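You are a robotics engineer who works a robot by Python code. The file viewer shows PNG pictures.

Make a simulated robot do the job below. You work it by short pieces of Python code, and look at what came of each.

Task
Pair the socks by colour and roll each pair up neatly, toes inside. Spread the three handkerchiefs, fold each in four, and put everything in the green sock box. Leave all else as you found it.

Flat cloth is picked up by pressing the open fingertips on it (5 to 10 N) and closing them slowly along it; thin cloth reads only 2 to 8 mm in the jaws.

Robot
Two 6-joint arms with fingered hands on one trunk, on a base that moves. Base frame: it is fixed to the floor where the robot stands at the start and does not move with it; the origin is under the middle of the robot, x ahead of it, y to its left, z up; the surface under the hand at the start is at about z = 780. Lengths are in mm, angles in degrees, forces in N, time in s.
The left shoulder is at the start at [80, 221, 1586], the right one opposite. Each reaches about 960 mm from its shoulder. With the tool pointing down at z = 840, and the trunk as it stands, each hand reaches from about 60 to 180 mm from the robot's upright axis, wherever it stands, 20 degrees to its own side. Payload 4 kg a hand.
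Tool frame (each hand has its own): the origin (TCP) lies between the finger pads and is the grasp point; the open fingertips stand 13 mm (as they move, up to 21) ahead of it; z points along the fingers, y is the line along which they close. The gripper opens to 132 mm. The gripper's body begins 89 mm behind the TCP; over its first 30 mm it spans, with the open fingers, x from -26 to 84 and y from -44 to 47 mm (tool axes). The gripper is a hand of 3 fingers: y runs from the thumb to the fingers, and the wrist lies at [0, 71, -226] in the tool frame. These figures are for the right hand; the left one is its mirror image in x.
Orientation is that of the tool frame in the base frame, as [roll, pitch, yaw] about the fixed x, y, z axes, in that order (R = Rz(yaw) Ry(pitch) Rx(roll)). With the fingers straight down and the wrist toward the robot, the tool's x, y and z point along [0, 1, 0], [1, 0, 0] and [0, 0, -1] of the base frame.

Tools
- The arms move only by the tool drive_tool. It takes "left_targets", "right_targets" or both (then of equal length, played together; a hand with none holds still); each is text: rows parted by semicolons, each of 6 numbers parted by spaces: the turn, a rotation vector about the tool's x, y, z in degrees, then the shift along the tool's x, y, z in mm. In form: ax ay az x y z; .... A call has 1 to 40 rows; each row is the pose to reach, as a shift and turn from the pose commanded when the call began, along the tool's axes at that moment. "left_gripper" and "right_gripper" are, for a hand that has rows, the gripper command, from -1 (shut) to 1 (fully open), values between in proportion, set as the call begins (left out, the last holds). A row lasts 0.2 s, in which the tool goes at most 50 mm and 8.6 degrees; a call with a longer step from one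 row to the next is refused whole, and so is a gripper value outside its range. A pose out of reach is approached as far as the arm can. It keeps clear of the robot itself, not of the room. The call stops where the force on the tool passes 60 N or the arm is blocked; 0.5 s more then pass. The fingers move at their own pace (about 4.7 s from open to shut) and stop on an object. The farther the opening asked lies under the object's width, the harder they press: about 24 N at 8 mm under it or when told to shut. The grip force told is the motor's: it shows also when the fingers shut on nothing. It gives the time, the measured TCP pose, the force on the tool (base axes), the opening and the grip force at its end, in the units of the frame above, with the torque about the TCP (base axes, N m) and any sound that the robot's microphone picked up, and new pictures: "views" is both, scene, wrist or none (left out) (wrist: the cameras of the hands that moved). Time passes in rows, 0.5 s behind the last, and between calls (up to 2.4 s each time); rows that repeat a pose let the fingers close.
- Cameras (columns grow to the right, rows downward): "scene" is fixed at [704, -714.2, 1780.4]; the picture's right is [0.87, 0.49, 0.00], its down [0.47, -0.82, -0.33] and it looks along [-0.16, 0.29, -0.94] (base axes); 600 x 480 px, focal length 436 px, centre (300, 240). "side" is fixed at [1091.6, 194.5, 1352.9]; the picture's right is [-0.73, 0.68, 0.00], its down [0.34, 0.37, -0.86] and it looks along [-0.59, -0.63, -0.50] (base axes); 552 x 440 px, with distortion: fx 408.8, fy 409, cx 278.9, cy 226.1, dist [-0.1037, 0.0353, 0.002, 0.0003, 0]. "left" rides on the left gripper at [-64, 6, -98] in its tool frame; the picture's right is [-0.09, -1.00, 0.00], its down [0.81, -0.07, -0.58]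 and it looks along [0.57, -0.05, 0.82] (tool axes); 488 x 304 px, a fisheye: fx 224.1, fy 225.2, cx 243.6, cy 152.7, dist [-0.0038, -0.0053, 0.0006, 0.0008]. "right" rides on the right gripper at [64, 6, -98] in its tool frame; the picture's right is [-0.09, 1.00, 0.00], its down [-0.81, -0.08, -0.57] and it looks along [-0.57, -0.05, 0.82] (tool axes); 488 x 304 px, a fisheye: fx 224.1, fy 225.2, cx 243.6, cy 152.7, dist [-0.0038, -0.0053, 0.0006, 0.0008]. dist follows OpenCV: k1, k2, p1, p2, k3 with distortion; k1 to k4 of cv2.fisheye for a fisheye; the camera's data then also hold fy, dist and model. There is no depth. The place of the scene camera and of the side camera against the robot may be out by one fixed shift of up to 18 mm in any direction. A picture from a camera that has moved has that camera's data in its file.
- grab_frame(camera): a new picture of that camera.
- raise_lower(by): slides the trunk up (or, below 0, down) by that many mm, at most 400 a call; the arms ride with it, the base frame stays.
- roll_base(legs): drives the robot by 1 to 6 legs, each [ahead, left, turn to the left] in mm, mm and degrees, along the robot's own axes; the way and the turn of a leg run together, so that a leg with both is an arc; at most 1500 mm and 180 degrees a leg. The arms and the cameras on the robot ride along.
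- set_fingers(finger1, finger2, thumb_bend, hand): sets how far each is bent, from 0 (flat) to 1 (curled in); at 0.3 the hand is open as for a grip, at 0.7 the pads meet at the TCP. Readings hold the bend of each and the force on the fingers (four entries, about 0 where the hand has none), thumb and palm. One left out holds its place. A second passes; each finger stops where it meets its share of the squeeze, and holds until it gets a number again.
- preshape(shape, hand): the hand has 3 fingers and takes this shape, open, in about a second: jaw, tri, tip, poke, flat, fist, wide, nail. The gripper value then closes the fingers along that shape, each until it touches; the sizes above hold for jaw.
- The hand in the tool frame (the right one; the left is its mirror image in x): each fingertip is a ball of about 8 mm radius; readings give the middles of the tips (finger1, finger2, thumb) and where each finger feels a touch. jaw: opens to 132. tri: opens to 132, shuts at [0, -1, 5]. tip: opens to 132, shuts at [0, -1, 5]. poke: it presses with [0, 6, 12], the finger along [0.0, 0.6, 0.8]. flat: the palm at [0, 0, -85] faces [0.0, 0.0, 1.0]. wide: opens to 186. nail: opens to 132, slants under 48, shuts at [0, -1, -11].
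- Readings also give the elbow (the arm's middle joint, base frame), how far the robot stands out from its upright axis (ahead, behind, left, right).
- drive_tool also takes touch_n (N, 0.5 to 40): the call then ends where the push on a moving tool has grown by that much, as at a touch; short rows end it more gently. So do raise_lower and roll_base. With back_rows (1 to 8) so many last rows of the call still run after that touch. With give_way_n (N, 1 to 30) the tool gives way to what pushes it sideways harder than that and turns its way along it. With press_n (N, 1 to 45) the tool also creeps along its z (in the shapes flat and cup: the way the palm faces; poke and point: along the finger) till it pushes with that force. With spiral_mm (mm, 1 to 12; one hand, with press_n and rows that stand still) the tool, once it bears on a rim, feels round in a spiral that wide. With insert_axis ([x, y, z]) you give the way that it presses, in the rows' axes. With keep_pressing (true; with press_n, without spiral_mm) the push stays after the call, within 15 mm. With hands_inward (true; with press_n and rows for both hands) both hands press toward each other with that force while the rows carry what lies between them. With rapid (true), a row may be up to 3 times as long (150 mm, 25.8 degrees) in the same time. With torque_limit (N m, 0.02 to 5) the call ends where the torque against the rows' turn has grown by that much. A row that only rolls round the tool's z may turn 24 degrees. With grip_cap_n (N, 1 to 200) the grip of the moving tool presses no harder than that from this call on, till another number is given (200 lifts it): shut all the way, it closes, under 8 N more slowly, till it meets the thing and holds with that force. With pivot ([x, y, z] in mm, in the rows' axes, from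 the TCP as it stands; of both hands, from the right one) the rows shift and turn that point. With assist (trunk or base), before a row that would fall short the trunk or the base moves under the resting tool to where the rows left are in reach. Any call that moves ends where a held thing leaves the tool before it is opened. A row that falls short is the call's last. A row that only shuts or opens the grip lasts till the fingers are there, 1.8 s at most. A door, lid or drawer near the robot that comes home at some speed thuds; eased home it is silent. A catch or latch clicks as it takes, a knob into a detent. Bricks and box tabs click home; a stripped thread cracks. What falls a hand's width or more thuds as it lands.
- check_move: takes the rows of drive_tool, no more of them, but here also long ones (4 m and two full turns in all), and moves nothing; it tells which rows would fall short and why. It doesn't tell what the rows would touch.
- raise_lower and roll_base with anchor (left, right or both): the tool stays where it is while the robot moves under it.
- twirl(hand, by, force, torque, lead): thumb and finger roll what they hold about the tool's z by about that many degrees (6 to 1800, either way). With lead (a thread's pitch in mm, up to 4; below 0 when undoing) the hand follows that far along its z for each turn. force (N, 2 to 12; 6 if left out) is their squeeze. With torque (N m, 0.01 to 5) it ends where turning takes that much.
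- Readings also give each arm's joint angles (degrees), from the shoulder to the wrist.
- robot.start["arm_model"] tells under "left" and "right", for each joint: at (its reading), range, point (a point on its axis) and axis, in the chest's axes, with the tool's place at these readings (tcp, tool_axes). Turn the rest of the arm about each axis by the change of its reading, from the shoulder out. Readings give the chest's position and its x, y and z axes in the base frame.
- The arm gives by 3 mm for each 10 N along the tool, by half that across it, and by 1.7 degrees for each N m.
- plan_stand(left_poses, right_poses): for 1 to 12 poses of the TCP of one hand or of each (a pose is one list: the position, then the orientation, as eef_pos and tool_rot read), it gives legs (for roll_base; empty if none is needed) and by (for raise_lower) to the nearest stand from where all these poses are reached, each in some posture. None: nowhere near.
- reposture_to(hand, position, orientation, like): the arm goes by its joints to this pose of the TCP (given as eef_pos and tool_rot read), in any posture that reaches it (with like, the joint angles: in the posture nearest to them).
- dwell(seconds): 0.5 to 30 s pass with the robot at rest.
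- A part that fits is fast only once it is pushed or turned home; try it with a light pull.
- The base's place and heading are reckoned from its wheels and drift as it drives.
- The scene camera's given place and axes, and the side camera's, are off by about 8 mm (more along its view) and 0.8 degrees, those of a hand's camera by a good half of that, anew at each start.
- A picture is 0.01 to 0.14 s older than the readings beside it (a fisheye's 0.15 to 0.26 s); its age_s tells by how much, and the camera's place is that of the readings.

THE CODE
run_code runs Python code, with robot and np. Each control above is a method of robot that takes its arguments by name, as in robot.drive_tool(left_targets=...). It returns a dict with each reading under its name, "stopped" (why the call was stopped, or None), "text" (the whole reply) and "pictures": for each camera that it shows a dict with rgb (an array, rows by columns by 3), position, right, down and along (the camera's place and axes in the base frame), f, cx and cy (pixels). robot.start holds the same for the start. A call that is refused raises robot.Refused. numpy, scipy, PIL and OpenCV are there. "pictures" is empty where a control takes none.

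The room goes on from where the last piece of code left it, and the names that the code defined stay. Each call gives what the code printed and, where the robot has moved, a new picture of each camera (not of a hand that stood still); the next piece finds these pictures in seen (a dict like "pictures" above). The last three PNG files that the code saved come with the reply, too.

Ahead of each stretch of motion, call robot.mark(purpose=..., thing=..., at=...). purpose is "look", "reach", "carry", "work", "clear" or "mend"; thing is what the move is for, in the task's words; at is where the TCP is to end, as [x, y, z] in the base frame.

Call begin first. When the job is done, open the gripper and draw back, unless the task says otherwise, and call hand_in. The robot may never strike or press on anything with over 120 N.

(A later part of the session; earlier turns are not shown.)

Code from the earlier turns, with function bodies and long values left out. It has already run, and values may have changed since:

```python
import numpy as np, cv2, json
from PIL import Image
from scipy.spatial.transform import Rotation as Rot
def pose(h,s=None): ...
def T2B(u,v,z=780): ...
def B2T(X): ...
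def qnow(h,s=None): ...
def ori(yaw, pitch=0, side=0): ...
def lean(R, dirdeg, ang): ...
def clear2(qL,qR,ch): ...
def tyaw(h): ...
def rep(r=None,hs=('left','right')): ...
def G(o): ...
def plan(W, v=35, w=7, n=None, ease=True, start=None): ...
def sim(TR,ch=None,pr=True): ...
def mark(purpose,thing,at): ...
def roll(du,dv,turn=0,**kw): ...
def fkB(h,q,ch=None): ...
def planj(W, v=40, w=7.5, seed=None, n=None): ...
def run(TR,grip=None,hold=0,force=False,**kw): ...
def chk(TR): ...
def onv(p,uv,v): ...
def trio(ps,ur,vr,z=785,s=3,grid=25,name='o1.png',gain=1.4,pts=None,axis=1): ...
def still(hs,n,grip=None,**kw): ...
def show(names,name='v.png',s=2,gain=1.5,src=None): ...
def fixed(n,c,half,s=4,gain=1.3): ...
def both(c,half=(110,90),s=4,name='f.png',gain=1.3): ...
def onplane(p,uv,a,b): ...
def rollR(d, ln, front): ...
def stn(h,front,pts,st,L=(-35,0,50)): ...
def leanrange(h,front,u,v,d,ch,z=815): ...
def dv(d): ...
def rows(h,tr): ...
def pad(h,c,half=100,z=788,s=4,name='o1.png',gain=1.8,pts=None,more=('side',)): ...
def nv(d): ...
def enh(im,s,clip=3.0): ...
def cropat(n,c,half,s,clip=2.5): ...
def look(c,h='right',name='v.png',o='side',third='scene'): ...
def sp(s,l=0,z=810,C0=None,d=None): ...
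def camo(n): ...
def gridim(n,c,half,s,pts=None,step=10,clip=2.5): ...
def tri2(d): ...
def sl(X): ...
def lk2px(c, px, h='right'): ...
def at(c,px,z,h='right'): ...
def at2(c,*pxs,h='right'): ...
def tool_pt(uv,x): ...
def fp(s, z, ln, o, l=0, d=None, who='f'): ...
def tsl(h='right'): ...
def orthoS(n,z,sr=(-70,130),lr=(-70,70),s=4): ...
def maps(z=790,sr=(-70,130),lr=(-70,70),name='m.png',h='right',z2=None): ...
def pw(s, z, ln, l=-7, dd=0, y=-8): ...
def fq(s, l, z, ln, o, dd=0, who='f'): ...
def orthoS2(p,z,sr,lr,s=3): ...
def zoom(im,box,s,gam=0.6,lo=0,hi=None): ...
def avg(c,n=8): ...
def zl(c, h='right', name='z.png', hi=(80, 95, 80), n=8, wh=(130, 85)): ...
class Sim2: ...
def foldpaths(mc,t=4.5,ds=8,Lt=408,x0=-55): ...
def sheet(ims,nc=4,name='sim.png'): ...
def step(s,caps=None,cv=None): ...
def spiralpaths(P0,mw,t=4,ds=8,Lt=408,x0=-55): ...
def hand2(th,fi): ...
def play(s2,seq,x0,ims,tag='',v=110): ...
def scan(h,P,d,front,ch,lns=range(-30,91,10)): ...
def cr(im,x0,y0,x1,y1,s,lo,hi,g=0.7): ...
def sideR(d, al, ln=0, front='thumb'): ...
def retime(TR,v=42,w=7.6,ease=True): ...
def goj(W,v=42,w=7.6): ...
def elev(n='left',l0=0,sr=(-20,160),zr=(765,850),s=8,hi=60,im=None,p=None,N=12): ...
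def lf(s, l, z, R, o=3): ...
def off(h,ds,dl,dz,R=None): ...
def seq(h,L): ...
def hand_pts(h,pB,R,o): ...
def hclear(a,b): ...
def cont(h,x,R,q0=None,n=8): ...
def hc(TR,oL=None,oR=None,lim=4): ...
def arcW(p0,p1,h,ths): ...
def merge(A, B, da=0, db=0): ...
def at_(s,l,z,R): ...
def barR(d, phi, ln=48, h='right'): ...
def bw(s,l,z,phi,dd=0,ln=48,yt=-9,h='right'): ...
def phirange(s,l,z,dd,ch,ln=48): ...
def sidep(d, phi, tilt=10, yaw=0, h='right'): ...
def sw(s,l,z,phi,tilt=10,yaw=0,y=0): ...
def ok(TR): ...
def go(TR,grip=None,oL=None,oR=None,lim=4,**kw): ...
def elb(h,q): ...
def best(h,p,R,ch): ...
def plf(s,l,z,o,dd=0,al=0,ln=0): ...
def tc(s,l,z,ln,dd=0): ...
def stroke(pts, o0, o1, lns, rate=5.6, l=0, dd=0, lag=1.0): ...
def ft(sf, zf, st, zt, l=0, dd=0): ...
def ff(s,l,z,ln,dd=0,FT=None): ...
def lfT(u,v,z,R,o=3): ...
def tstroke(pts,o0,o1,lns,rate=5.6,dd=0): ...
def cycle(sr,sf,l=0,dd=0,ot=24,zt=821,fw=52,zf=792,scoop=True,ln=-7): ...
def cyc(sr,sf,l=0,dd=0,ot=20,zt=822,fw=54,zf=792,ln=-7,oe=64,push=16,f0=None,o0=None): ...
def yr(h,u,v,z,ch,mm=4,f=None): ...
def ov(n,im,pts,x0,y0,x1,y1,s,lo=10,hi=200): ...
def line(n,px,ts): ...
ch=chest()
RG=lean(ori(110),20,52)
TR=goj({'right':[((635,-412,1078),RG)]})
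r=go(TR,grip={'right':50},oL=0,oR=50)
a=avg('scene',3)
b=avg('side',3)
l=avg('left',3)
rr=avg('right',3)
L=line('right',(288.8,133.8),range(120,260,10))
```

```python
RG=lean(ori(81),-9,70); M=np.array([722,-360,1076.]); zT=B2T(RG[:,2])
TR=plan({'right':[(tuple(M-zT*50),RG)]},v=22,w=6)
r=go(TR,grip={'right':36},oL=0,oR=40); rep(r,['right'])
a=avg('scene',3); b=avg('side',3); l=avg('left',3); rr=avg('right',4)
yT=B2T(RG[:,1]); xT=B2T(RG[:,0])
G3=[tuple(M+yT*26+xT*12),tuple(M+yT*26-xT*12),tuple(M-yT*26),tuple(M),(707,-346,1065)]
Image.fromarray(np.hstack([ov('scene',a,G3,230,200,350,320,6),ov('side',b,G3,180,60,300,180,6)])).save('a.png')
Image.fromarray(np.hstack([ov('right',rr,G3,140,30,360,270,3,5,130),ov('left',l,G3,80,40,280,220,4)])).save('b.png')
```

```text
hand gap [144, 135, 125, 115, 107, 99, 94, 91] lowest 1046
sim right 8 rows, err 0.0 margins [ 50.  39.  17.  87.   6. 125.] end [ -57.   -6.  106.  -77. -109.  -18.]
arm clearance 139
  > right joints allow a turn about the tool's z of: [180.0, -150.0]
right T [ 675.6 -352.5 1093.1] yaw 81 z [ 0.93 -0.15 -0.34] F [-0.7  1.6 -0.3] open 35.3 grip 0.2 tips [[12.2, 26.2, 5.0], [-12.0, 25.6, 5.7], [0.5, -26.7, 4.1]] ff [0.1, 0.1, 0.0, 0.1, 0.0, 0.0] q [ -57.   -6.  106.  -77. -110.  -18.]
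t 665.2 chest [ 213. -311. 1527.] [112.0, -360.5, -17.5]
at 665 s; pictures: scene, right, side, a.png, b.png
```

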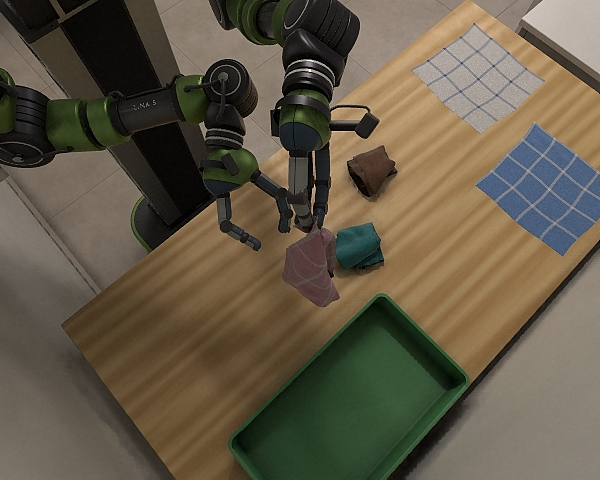

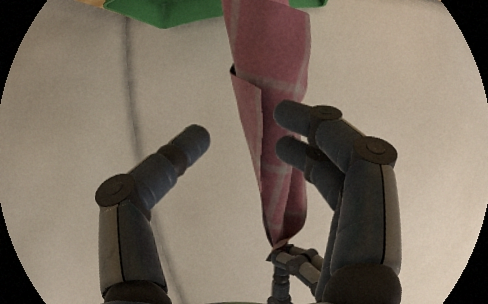

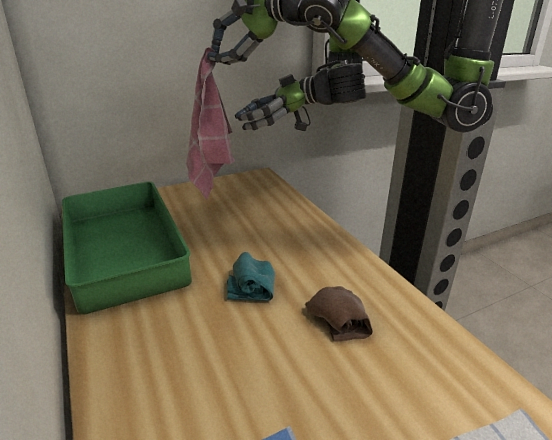

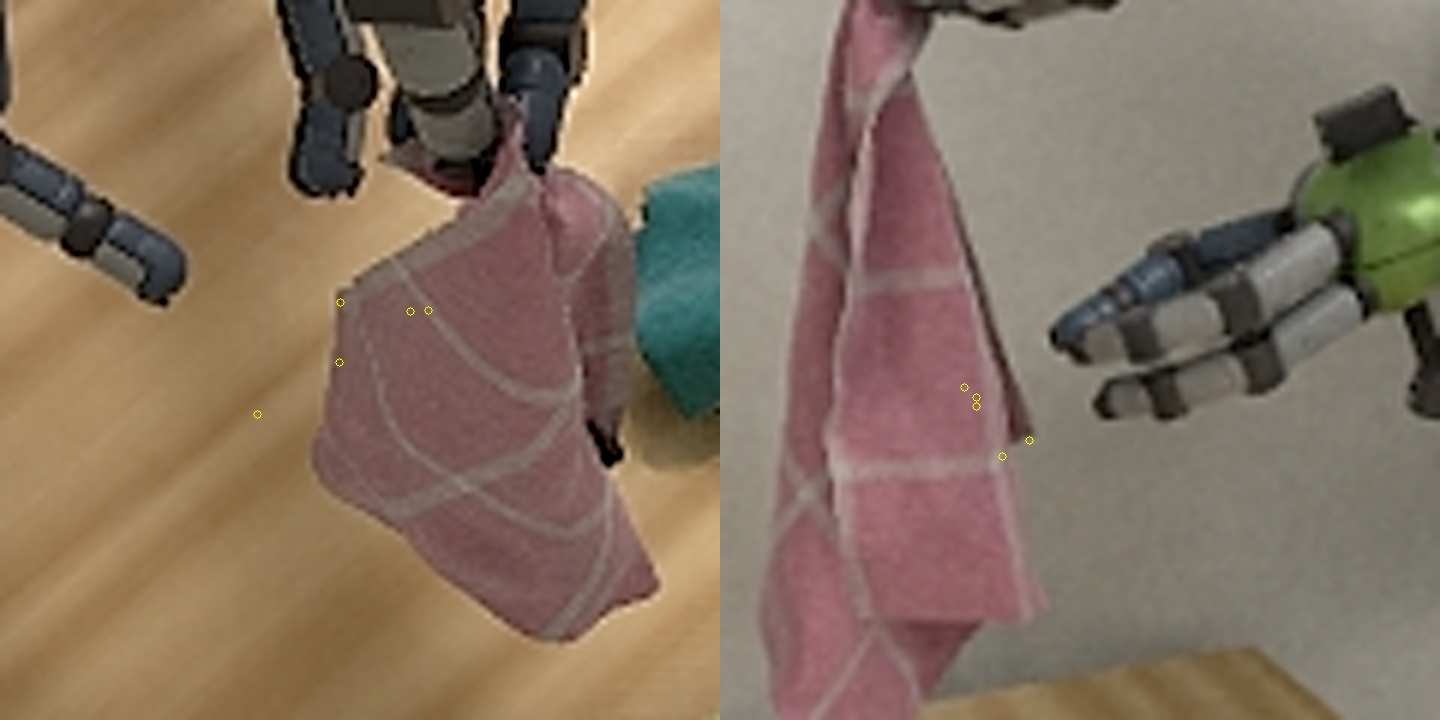

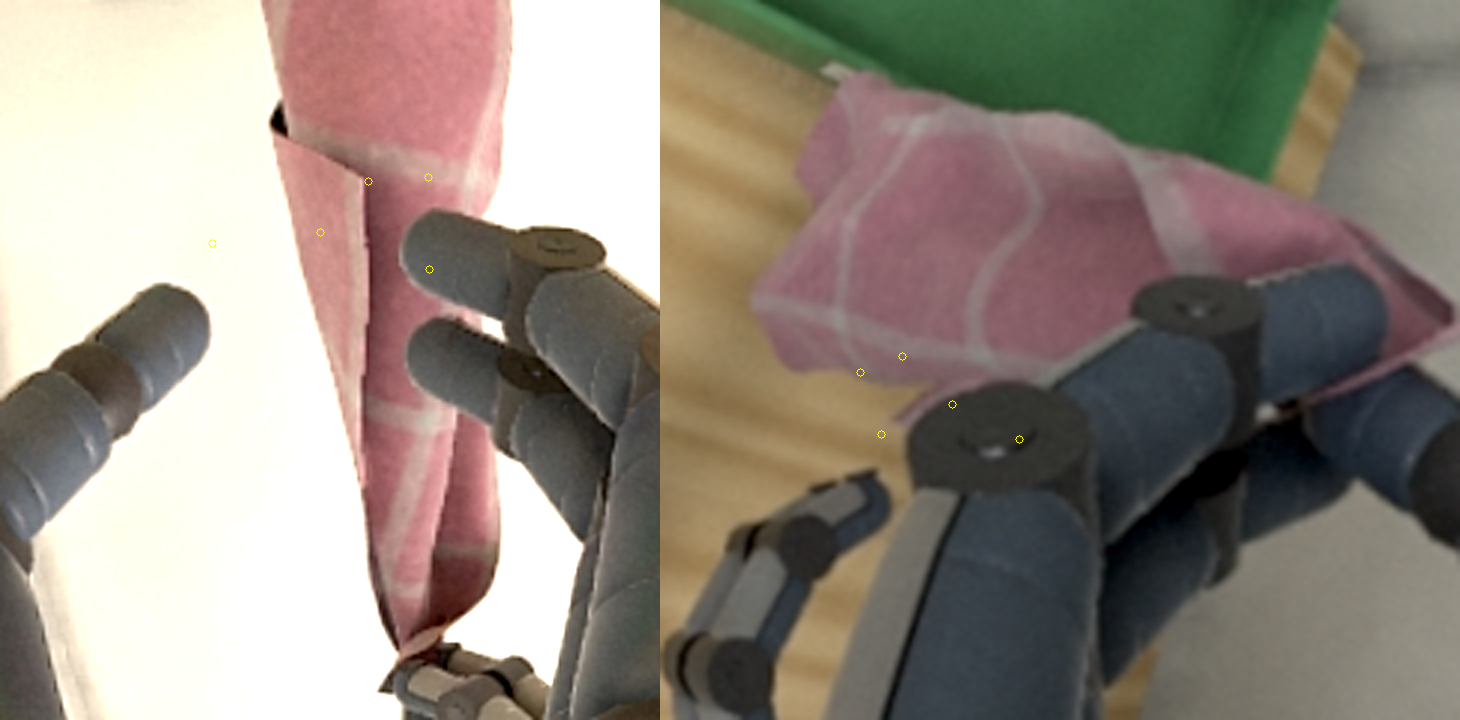

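```python
M=np.array([723,-359,1079.])
TR=plan({'right':[(tuple(M-zT*4.5),RG)]},v=13,w=6)
r=go(TR,oL=0,oR=36,hold=1); r0=avg('right',2)
r=still(['right'],8,grip={'right':0}); rep(r,['right'])
a=avg('scene',3); b=avg('side',3); l=avg('left',3); rr=avg('right',4)
Image.fromarray(np.hstack([cr(r0,140,30,360,270,3,5,130),cr(rr,140,30,360,270,3,5,130)])).save('b.png')
Image.fromarray(np.hstack([cr(a,230,200,350,320,6,10,180),cr(l,80,40,280,220,4,10,180)])).save('a.png')
```

```text
hand gap [91, 90, 90, 90, 90, 90] lowest 1033
sim right 6 rows, err 0.1 margins [ 51.  60.  41.  87.   7. 154.] end [ -50.   -3.  101.  -76. -102.  -18.]
arm clearance 141
  > right joints allow a turn about the tool's z of: [190.0, -140.0]
right T [ 719.4 -357.7 1079.9] yaw 81 z [ 0.93 -0.14 -0.35] F [-0.2  1.9  1. ] open 0.0 grip 23.9 tips [[11.9, -0.4, 4.3], [-11.5, 2.3, 5.3], [0.0, -1.5, 2.3]] ff [0.0, 0.0, 0.0, 0.0, 0.0, 0.0] q [ -51.   -3.  101.  -76. -102.  -18.]
t 670.5 chest [ 213. -311. 1527.] [112.0, -360.5, -17.5]
at 670 s; pictures: scene, right, side, b.png, a.png
```

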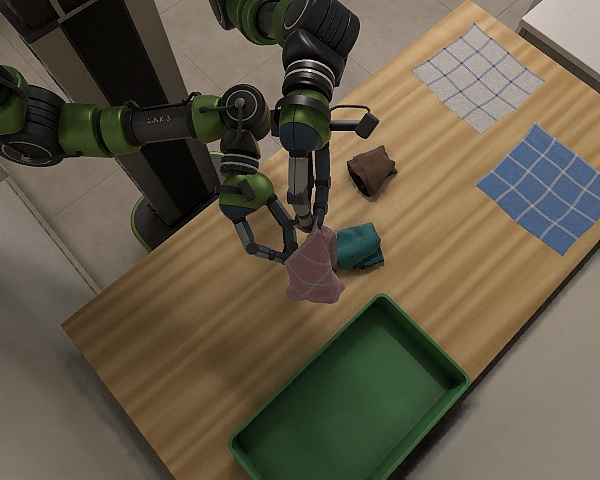

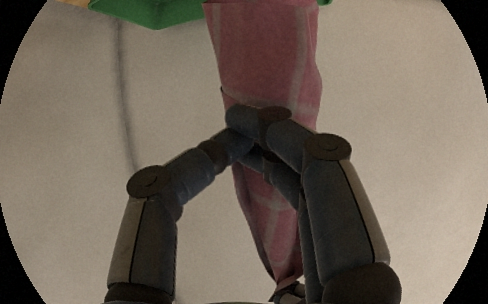

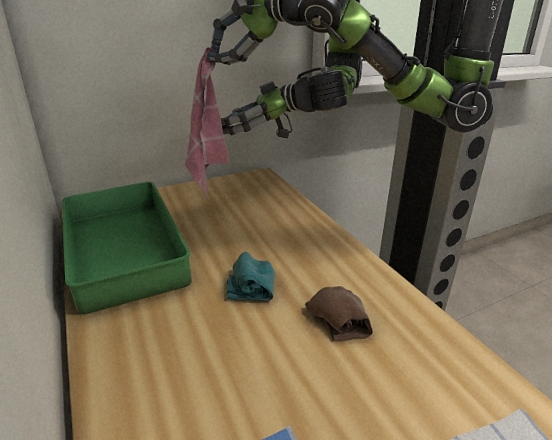

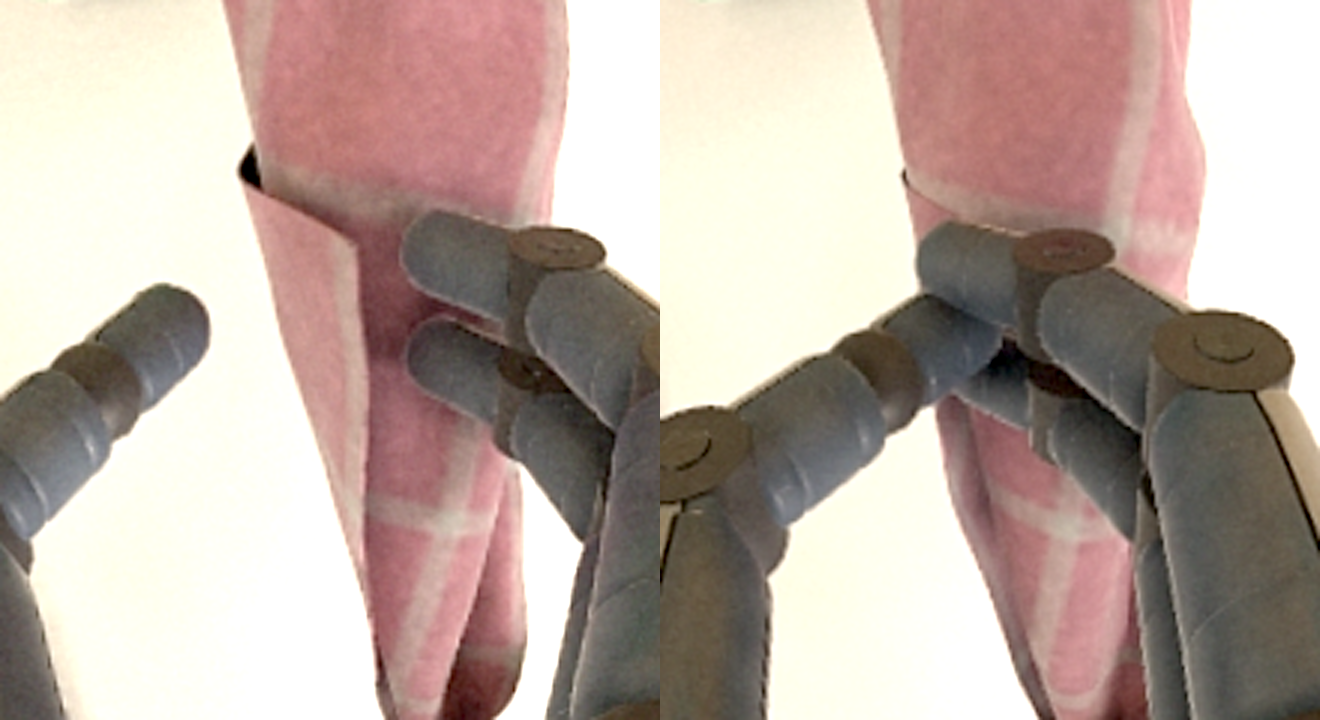

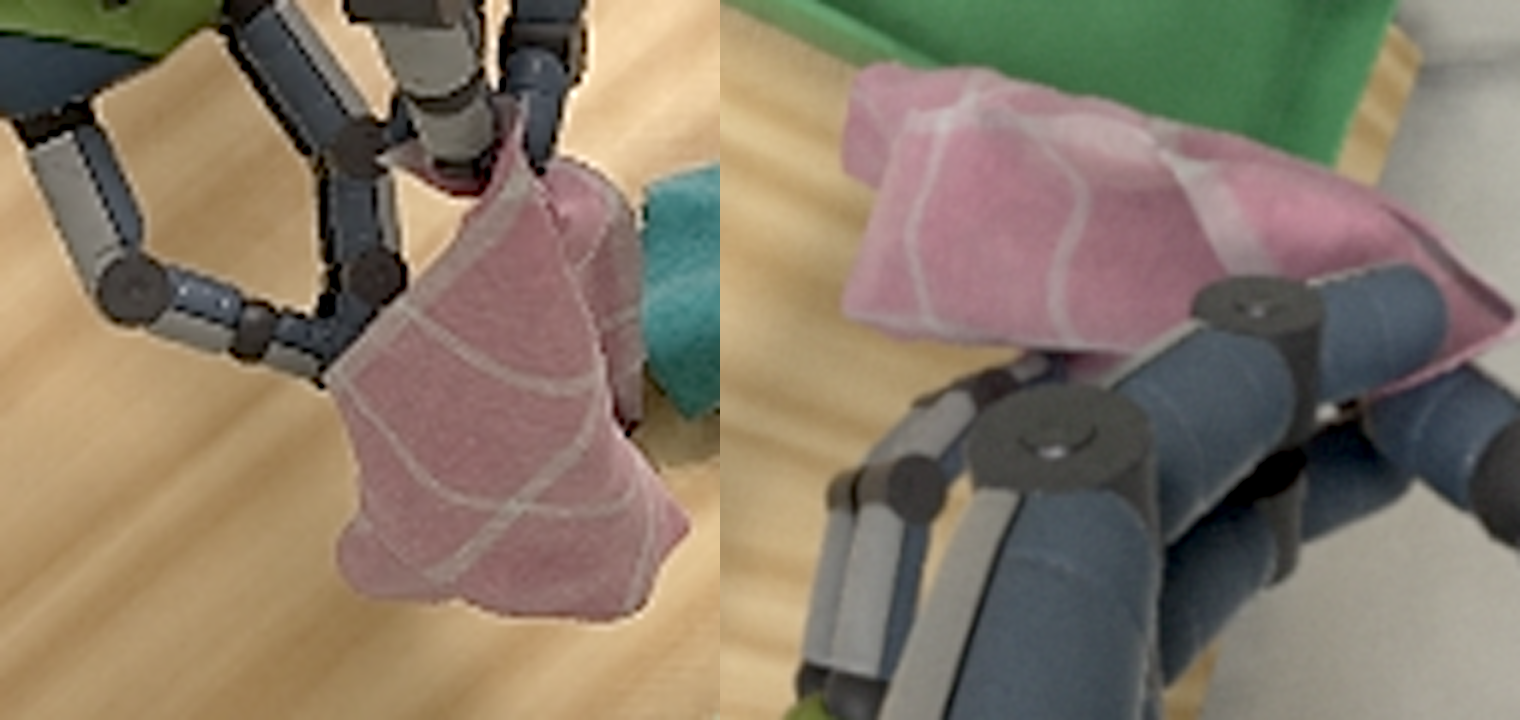

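```python
for d in(-30,-15,0):
  for al in(55,70,85):
    o=[]
    for P in[(740,-330,1200),(740,-330,1150),(760,-300,1080)]:
        R=sideR(d,al); m,q=best('left',T2B(*P),R,ch); o.append((round(m),np.round(q).tolist()))
    print(d,al,round(np.degrees(Rot.from_matrix(pose('left')[1].T@R).magnitude())),o)
```

```text
-30 55 81 [(4, [-5.0, 20.0, 100.0, 57.0, -87.0, -168.0]), (-2, [-5.0, 18.0, 95.0, 58.0, -83.0, -174.0]), (-1, [-1.0, 19.0, 82.0, 61.0, -80.0, 173.0])]
-30 70 91 [(4, [-2.0, 20.0, 92.0, 70.0, -83.0, -168.0]), (-4, [-2.0, 18.0, 86.0, 72.0, -80.0, -176.0]), (1, [1.0, 21.0, 70.0, 74.0, -80.0, 171.0])]
-30 85 103 [(2, [-1.0, 19.0, 84.0, 84.0, -80.0, -170.0]), (-6, [-1.0, 18.0, 76.0, 85.0, -79.0, -178.0]), (6, [3.0, 24.0, 55.0, 88.0, -82.0, 166.0])]
-15 55 82 [(15, [-5.0, 13.0, 110.0, 47.0, -79.0, -157.0]), (9, [-5.0, 10.0, 106.0, 49.0, -73.0, -163.0]), (-4, [-1.0, 11.0, 93.0, 54.0, -69.0, -176.0])]
-15 70 91 [(13, [-2.0, 11.0, 104.0, 63.0, -72.0, -159.0]), (5, [-2.0, 9.0, 98.0, 65.0, -68.0, -167.0]), (-7, [2.0, 11.0, 84.0, 71.0, -67.0, 179.0])]
-15 85 102 [(8, [-0.0, 9.0, 97.0, 78.0, -67.0, -164.0]), (-1, [-0.0, 9.0, 89.0, 82.0, -65.0, -173.0]), (-1, [4.0, 13.0, 72.0, 88.0, -68.0, 173.0])]
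0 55 86 [(20, [-8.0, 7.0, 119.0, 34.0, -71.0, -144.0]), (22, [-8.0, 3.0, 114.0, 36.0, -64.0, -150.0]), (10, [-3.0, 3.0, 103.0, 44.0, -57.0, -162.0])]
0 70 93 [(24, [-4.0, 3.0, 115.0, 50.0, -60.0, -148.0]), (16, [-4.0, 1.0, 108.0, 55.0, -55.0, -156.0]), (0, [1.0, 2.0, 95.0, 65.0, -53.0, -172.0])]
0 85 102 [(15, [-2.0, 0.0, 108.0, 70.0, -52.0, -157.0]), (5, [-2.0, -1.0, 100.0, 76.0, -49.0, -167.0]), (-4, [3.0, 3.0, 84.0, 87.0, -52.0, 176.0])]
at 670 s; pictures: none, as the robot has not moved
```

```python
R0=pose('left')[1]; print('now -x',B2T(-R0[:,0]).round(2))
res=[]
for P in[(740,-330,1180),(760,-260,1170),(780,-200,1170)]:
  for yw in range(100,181,10):
    for phi in range(-120,1,15):
      for ln in(0,30,50,70,90):
        if ln==0 and phi!=0: continue
        R=lean(ori(yw),phi,ln); m,q=best('left',T2B(*P),R,ch)
        if m>4 and q[5]>0: res.append((round(float(R[2,0]),2),P,yw,phi,ln,round(m),np.round(q).tolist(),round(np.degrees(Rot.from_matrix(R0.T@R).magnitude()))))
res.sort(key=lambda x:-x[0])
for P in[(740,-330,1180),(760,-260,1170),(780,-200,1170)]:
    for x in [y for y in res if y[1]==P][:6]: print(x)
```

```text
now -x [0.78 0.57 0.26]
(0.94, (740, -330, 1180), 130, -120, 90, 8, [-1.0, 19.0, 72.0, 103.0, -80.0, 164.0], 96)
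(0.94, (740, -330, 1180), 160, -90, 90, 9, [-2.0, -0.0, 97.0, 101.0, -49.0, 163.0], 90)
(0.91, (740, -330, 1180), 140, -105, 90, 14, [-0.0, 10.0, 85.0, 105.0, -67.0, 158.0], 90)
(0.91, (740, -330, 1180), 170, -75, 90, 13, [-6.0, -8.0, 104.0, 110.0, -32.0, 147.0], 86)
(0.88, (740, -330, 1180), 130, -120, 70, 5, [-1.0, 19.0, 85.0, 85.0, -82.0, 167.0], 81)
(0.87, (740, -330, 1180), 120, -120, 90, 19, [-1.0, 20.0, 69.0, 109.0, -83.0, 153.0], 92)
(0.97, (760, -260, 1170), 180, -75, 90, 4, [5.0, -6.0, 102.0, 97.0, -41.0, 168.0], 94)
(0.94, (760, -260, 1170), 130, -120, 90, 10, [7.0, 24.0, 64.0, 103.0, -89.0, 162.0], 96)
(0.94, (760, -260, 1170), 160, -90, 90, 9, [8.0, 4.0, 91.0, 102.0, -59.0, 163.0], 90)
(0.91, (760, -260, 1170), 140, -105, 90, 14, [8.0, 14.0, 78.0, 106.0, -76.0, 158.0], 90)
(0.91, (760, -260, 1170), 170, -75, 90, 14, [6.0, -5.0, 100.0, 108.0, -44.0, 150.0], 86)
(0.88, (760, -260, 1170), 130, -120, 70, 9, [6.0, 23.0, 79.0, 87.0, -89.0, 163.0], 81)
(0.94, (780, -200, 1170), 130, -120, 90, 13, [13.0, 30.0, 54.0, 102.0, -95.0, 159.0], 96)
(0.94, (780, -200, 1170), 160, -90, 90, 9, [16.0, 8.0, 85.0, 102.0, -67.0, 163.0], 90)
(0.91, (780, -200, 1170), 140, -105, 90, 15, [15.0, 19.0, 70.0, 106.0, -83.0, 157.0], 90)
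(0.91, (780, -200, 1170), 170, -75, 90, 18, [14.0, -1.0, 95.0, 106.0, -52.0, 154.0], 86)
(0.88, (780, -200, 1170), 130, -120, 70, 12, [12.0, 28.0, 71.0, 87.0, -95.0, 160.0], 81)
(0.87, (780, -200, 1170), 120, -120, 90, 17, [12.0, 31.0, 50.0, 108.0, -98.0, 149.0], 92)
at 670 s; pictures: none, as the robot has not moved
```

```python
RL2=lean(ori(152),-90,78)
TR=plan({'left':[((741,-330,1228),lean(ori(124),-46,53)),((745,-330,1200),RL2)],
         'right':[((680,-356,1088),RG),((625,-420,1040),lean(ori(100),10,62))]},v=16,w=5)
mark('mend','pink handkerchief',(625,-420,1040))
r=go(TR,grip={'right':40},oL=0,oR=30); rep(r,['left','right'])
```

```text
hand gap [90, 88, 86, 87, 89, 93, 96, 100, 105, 110, 115, 120, 126, 132, 138, 144, 150, 156, 160, 163] lowest 1010
sim left 20 rows, err 0.3 margins [92. 62. 17. 77. 62.  6.] end [ -1.   2. 104.  87. -53. 166.]
sim right 20 rows, err 0.3 margins [ 48.  37.  27.  87.   8. 150.] end [-49. -29. 119. -69. -83. -22.]
arm clearance 147
  > left joints allow a turn about the tool's z of: [110.0, 0.0]
  > right joints allow a turn about the tool's z of: [230.0, -100.0]
left T [ 745.1 -330.2 1200. ] yaw 174 z [ 0.   -0.98 -0.21] F [ 2.1  2.3 -0.5] open 0.0 grip 23.9 tips [[-11.8, 1.5, 5.5], [12.1, 2.0, 4.7], [-0.3, -3.7, 1.7]] ff [0.1, 0.0, 0.0, 0.0, 0.0, 0.0] q [ -1.   2. 105.  87. -53. 166.]
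right T [ 624.7 -420.6 1040. ] yaw 100 z [ 0.87  0.15 -0.47] F [-0.4  1.4  0.4] open 39.3 grip 0.1 tips [[12.0, 28.5, 5.2], [-12.6, 27.6, 4.6], [0.2, -28.7, 3.6]] ff [0.1, 0.0, 0.0, 0.1, 0.0, 0.1] q [-50. -29. 120. -69. -84. -22.]
t 675.1 chest [ 212. -312. 1527.] [112.0, -360.5, -17.5]
at 675 s; pictures: scene, right, left, side
```

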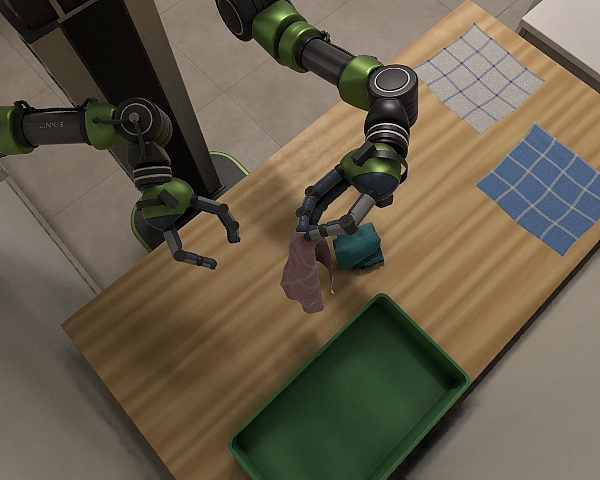

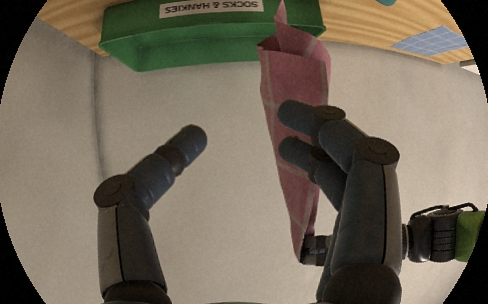

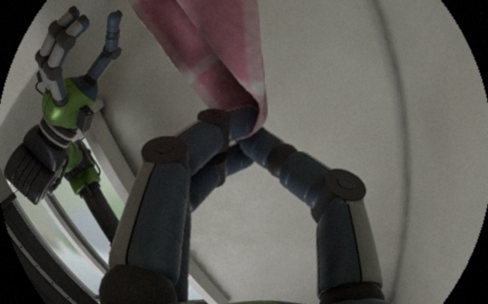

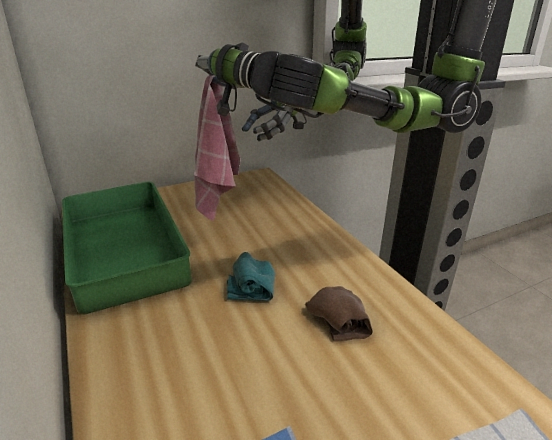

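```python
a=avg('scene',3); b=avg('side',3); l=avg('left',3); rr=avg('right',4)
Image.fromarray(np.hstack([cr(a,250,190,370,320,7,10,180),cr(b,165,50,275,232,5,10,180)])).save('a.png')
Image.fromarray(np.hstack([cr(rr,120,0,400,304,2.6,5,130),cr(l,60,0,400,304,2.6,10,180)])).save('b.png')
```

```text
at 678 s; pictures: a.png, b.png
```

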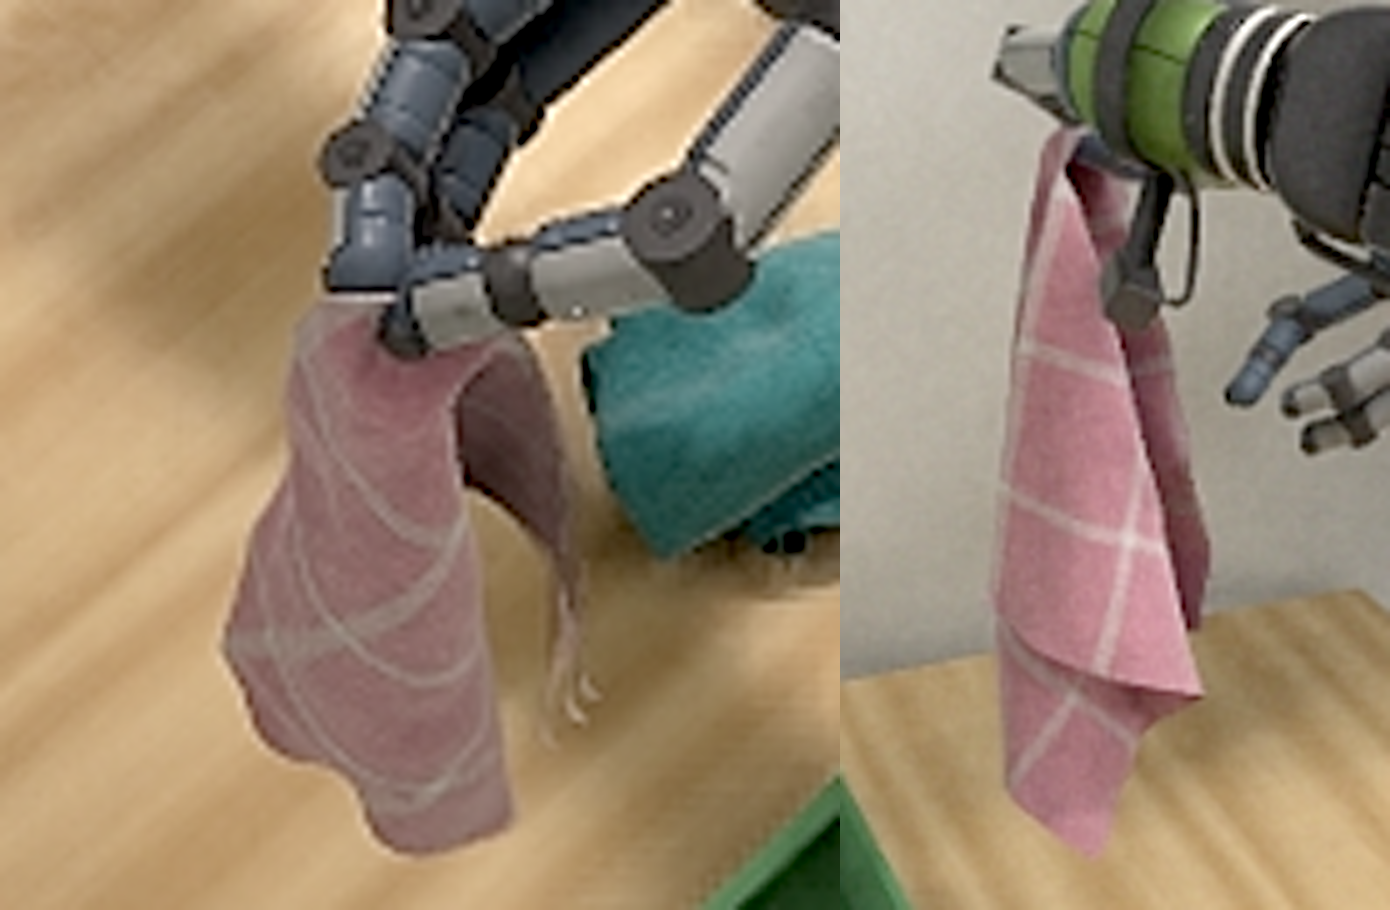

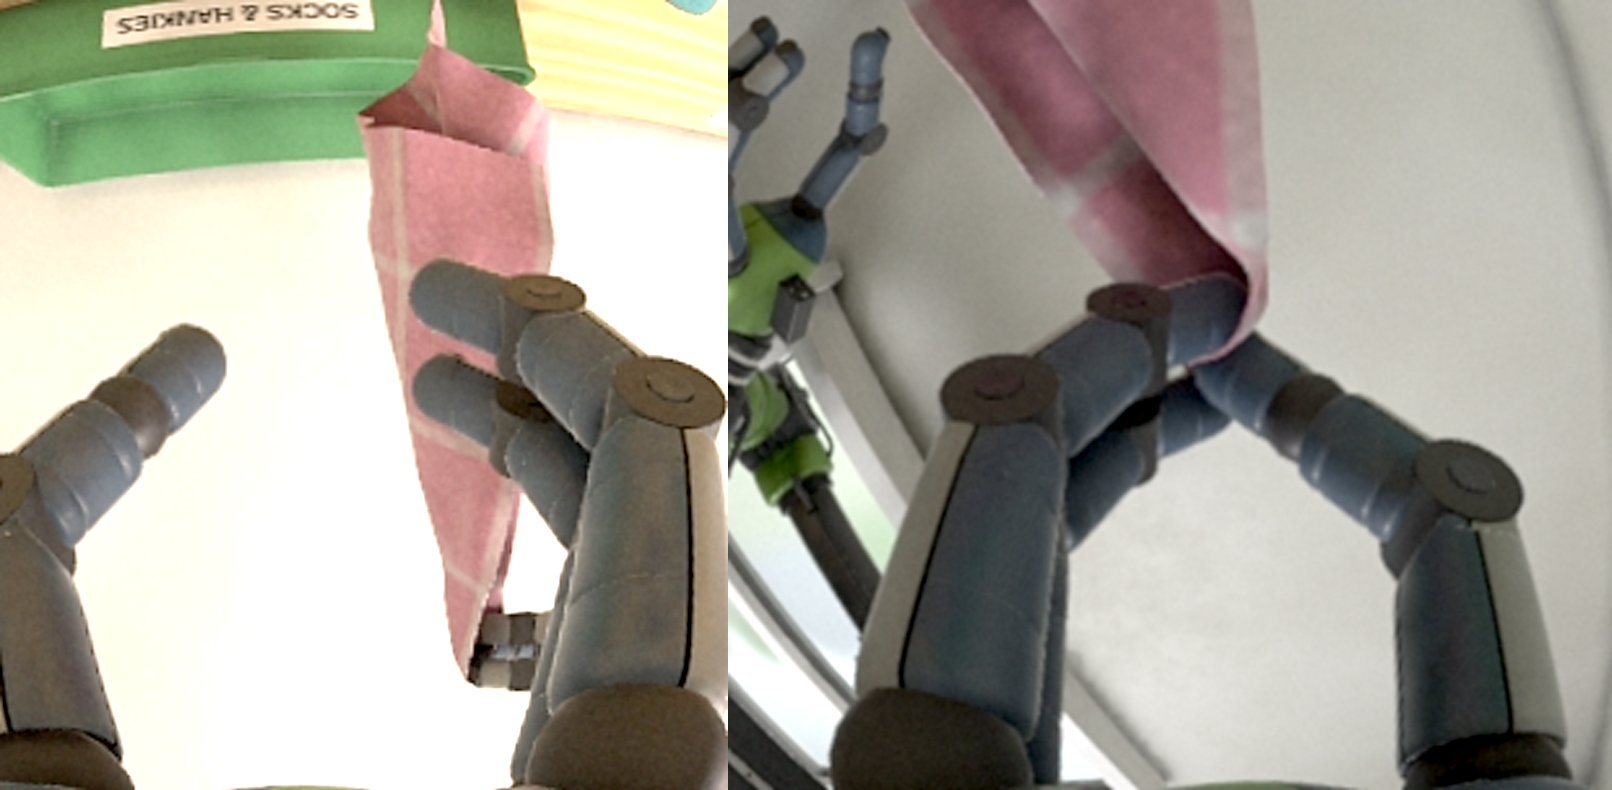

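```python
a=avg('scene',2); b=avg('side',2); rr=avg('right',3)
L1=line('side',(237.6,189),range(820,1100,20)); L2=line('right',(331,63),range(130,290,15)); L3=line('right',(259,46),range(130,290,15))
print(np.round(L1).tolist()); print(np.round(L2).tolist()); print(np.round(L3).tolist())
Image.fromarray(np.hstack([ov('scene',a,L1+L2+L3,250,200,370,330,7),ov('side',b,L2+L3,180,130,271,234,8.75)[:910]])).save('a.png')
Image.fromarray(ov('right',rr,L1,230,0,380,110,7,5,130)).save('b.png')
```

```text
[[747.0, -212.0, 993.0], [741.0, -229.0, 985.0], [734.0, -246.0, 976.0], [728.0, -263.0, 968.0], [722.0, -280.0, 959.0], [716.0, -297.0, 951.0], [710.0, -314.0, 942.0], [704.0, -331.0, 934.0], [697.0, -348.0, 925.0], [691.0, -365.0, 917.0], [685.0, -382.0, 908.0], [679.0, -399.0, 900.0], [673.0, -416.0, 892.0], [667.0, -433.0, 883.0]]
[[618.0, -371.0, 998.0], [630.0, -364.0, 995.0], [642.0, -356.0, 991.0], [655.0, -349.0, 988.0], [667.0, -341.0, 984.0], [680.0, -333.0, 980.0], [692.0, -326.0, 977.0], [705.0, -318.0, 973.0], [717.0, -311.0, 970.0], [730.0, -303.0, 966.0], [742.0, -296.0, 963.0]]
[[629.0, -409.0, 986.0], [643.0, -406.0, 981.0], [656.0, -402.0, 976.0], [670.0, -399.0, 971.0], [684.0, -396.0, 966.0], [698.0, -393.0, 961.0], [711.0, -389.0, 956.0], [725.0, -386.0, 951.0], [739.0, -383.0, 946.0], [753.0, -380.0, 941.0], [767.0, -377.0, 936.0]]
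at 678 s; pictures: a.png, b.png
```

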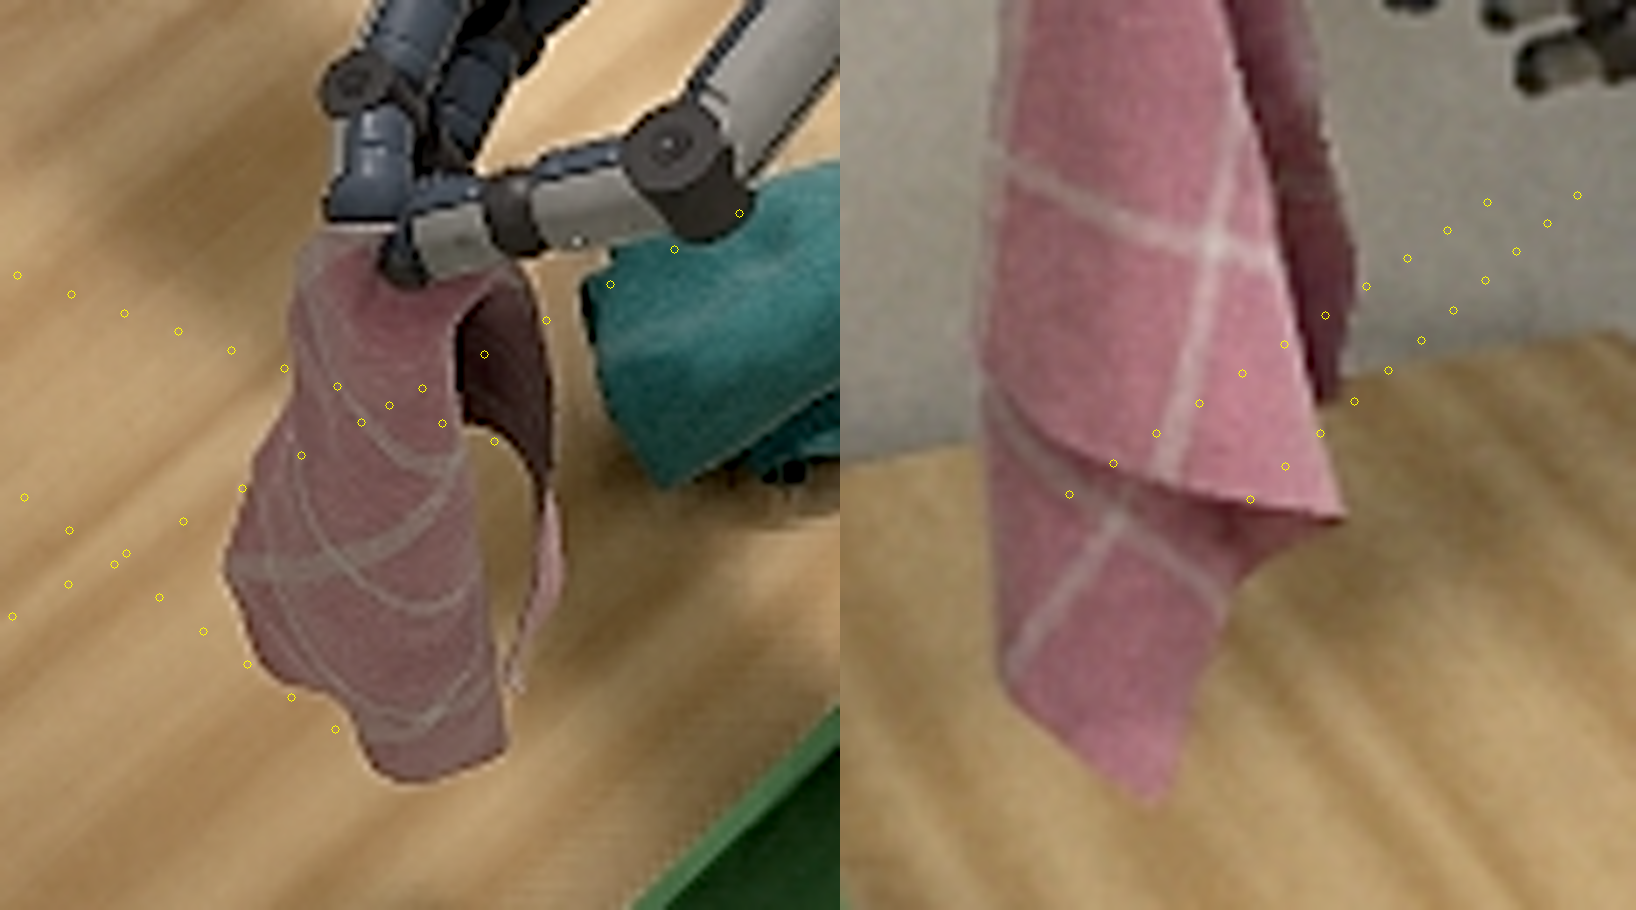

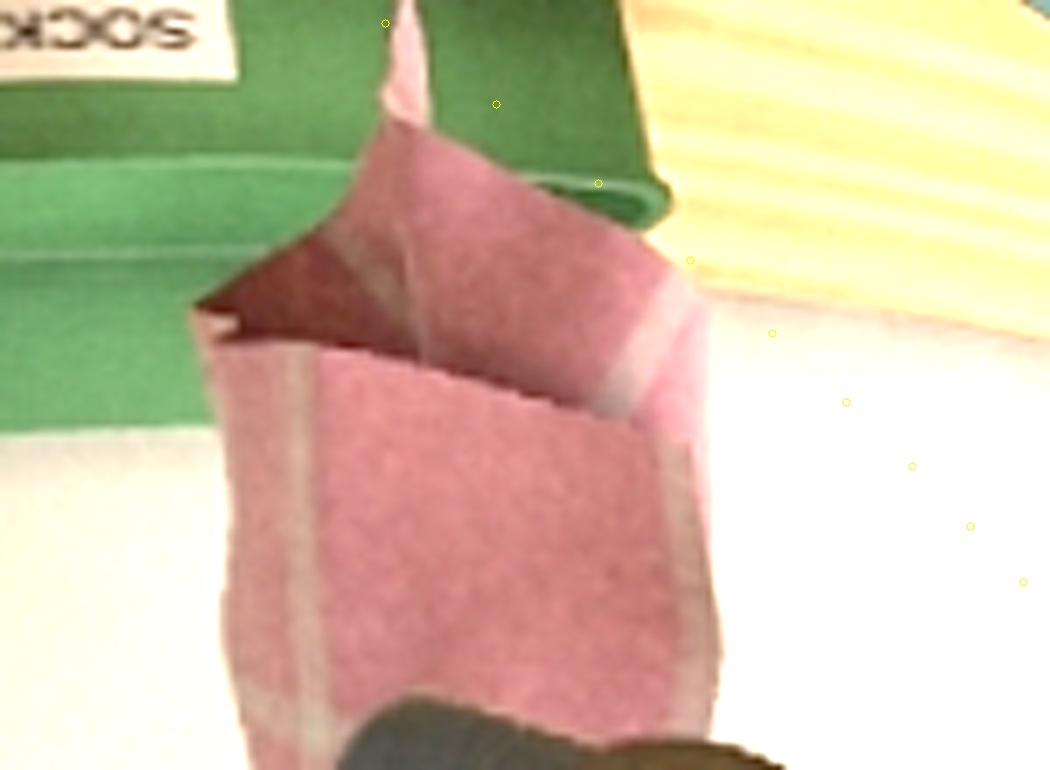

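```python
L4=line('right',(272.9,49.3),range(170,290,10)); print(np.round(L4).tolist())
L2=line('right',(328.6,63.6),range(170,290,10)); print(np.round(L2).tolist())
L5=line('right',(330,105),range(170,260,10)); print(np.round(L5).tolist())
Image.fromarray(np.hstack([ov('scene',a,L4+L2,250,200,370,330,7),ov('side',b,L4+L2+L5,180,100,271,204,8.75)[:910]])).save('a.png')
print(tri2({'scene':(250+226/7-.5,200+570/7-.5),'right':(272.9,49.3)}))
```

```text
[[664.0, -390.0, 975.0], [673.0, -388.0, 972.0], [682.0, -385.0, 969.0], [691.0, -382.0, 966.0], [700.0, -379.0, 963.0], [710.0, -377.0, 960.0], [719.0, -374.0, 957.0], [728.0, -371.0, 953.0], [737.0, -369.0, 950.0], [746.0, -366.0, 947.0], [755.0, -363.0, 944.0], [764.0, -360.0, 941.0]]
[[652.0, -353.0, 989.0], [660.0, -348.0, 987.0], [669.0, -343.0, 984.0], [677.0, -338.0, 982.0], [685.0, -333.0, 980.0], [694.0, -328.0, 977.0], [702.0, -323.0, 975.0], [710.0, -318.0, 973.0], [719.0, -313.0, 970.0], [727.0, -308.0, 968.0], [736.0, -303.0, 966.0], [744.0, -298.0, 963.0]]
[[657.0, -352.0, 1019.0], [665.0, -347.0, 1019.0], [674.0, -342.0, 1018.0], [683.0, -337.0, 1017.0], [691.0, -333.0, 1017.0], [700.0, -328.0, 1016.0], [709.0, -323.0, 1016.0], [717.0, -318.0, 1015.0], [726.0, -313.0, 1014.0]]
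(array([ 718.5, -372.8,  956.7]), array([1.3, 1.3]))
at 678 s; pictures: a.png
```

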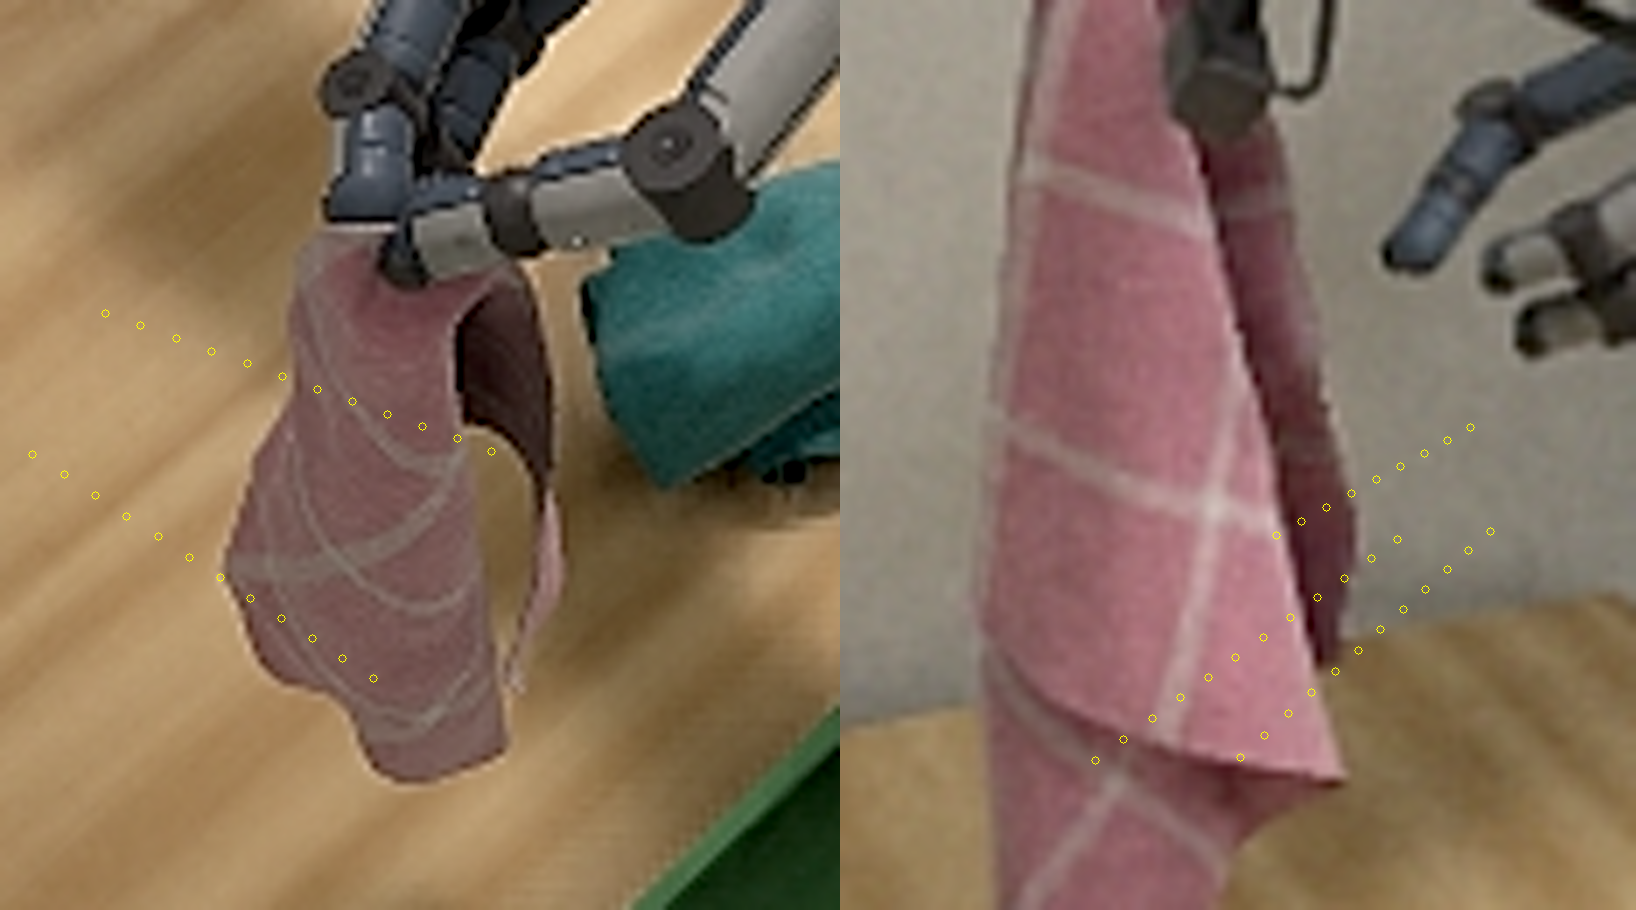

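```python
RG=lean(ori(80),-10,70)
def fing(F,R,o): return tuple(B2T(T2B(*F)-R@np.array([0,(o+16)/2,4.7])))
for F in[(688,-288,992),(721,-339,991)]: print(best('right',T2B(*fing(F,RG,46)),RG,ch))
TR=plan({'right':[(fing((655,-330,1010),RG,46),lean(ori(88),-2,67)),(fing((688,-290,992),RG,46),RG)]},v=24,w=6)
mark('reach','pink handkerchief',(712,-345,992))
r=go(TR,grip={'right':46},oL=0,oR=46); rep(r,['right'])
a=avg('scene',2); b=avg('side',2); rr=avg('right',3)
PP=[(702,-323,975),(716,-297,951),(718.5,-372.8,956.7),(721.5,-339,980),(721.5,-339,1002)]
Image.fromarray(np.hstack([ov('scene',a,PP,250,200,370,330,7),ov('side',b,PP,180,100,271,204,8.75)[:910]])).save('a.png')
Image.fromarray(ov('right',rr,PP,120,0,380,260,4,5,130)).save('b.png')
```

```text
(np.float64(7.165060640984507), array([-5.94277032e+01,  1.74629308e-01,  8.25625032e+01, -7.13832160e+01,
       -1.07834939e+02, -8.03031240e-02]))
(np.float64(15.5733168283204), array([-50.4945306 ,  -3.28234699,  86.13229257, -73.17969259,
       -99.42668317,  -2.95811102]))
hand gap [158, 154, 149, 146, 144, 144, 145, 146] lowest 946
sim right 8 rows, err 0.0 margins [ 47.  39.  30.  92.   7. 152.] end [ -59.    0.   83.  -71. -108.   -0.]
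arm clearance 159
  > right joints allow a turn about the tool's z of: [170.0, -160.0]
right T [ 678.5 -319.6  993.3] yaw 80 z [ 0.93 -0.17 -0.34] F [-0.8  0.7  1. ] open 45.2 grip 0.1 tips [[11.5, 30.9, 5.6], [-12.3, 31.5, 5.2], [0.7, -31.5, 3.5]] ff [0.0, 0.1, 0.0, 0.1, 0.0, 0.0] q [ -60.    0.   83.  -72. -108.   -0.]
t 680.1 chest [ 213. -311. 1527.] [112.0, -360.5, -17.5]
at 680 s; pictures: scene, right, side, a.png, b.png
```

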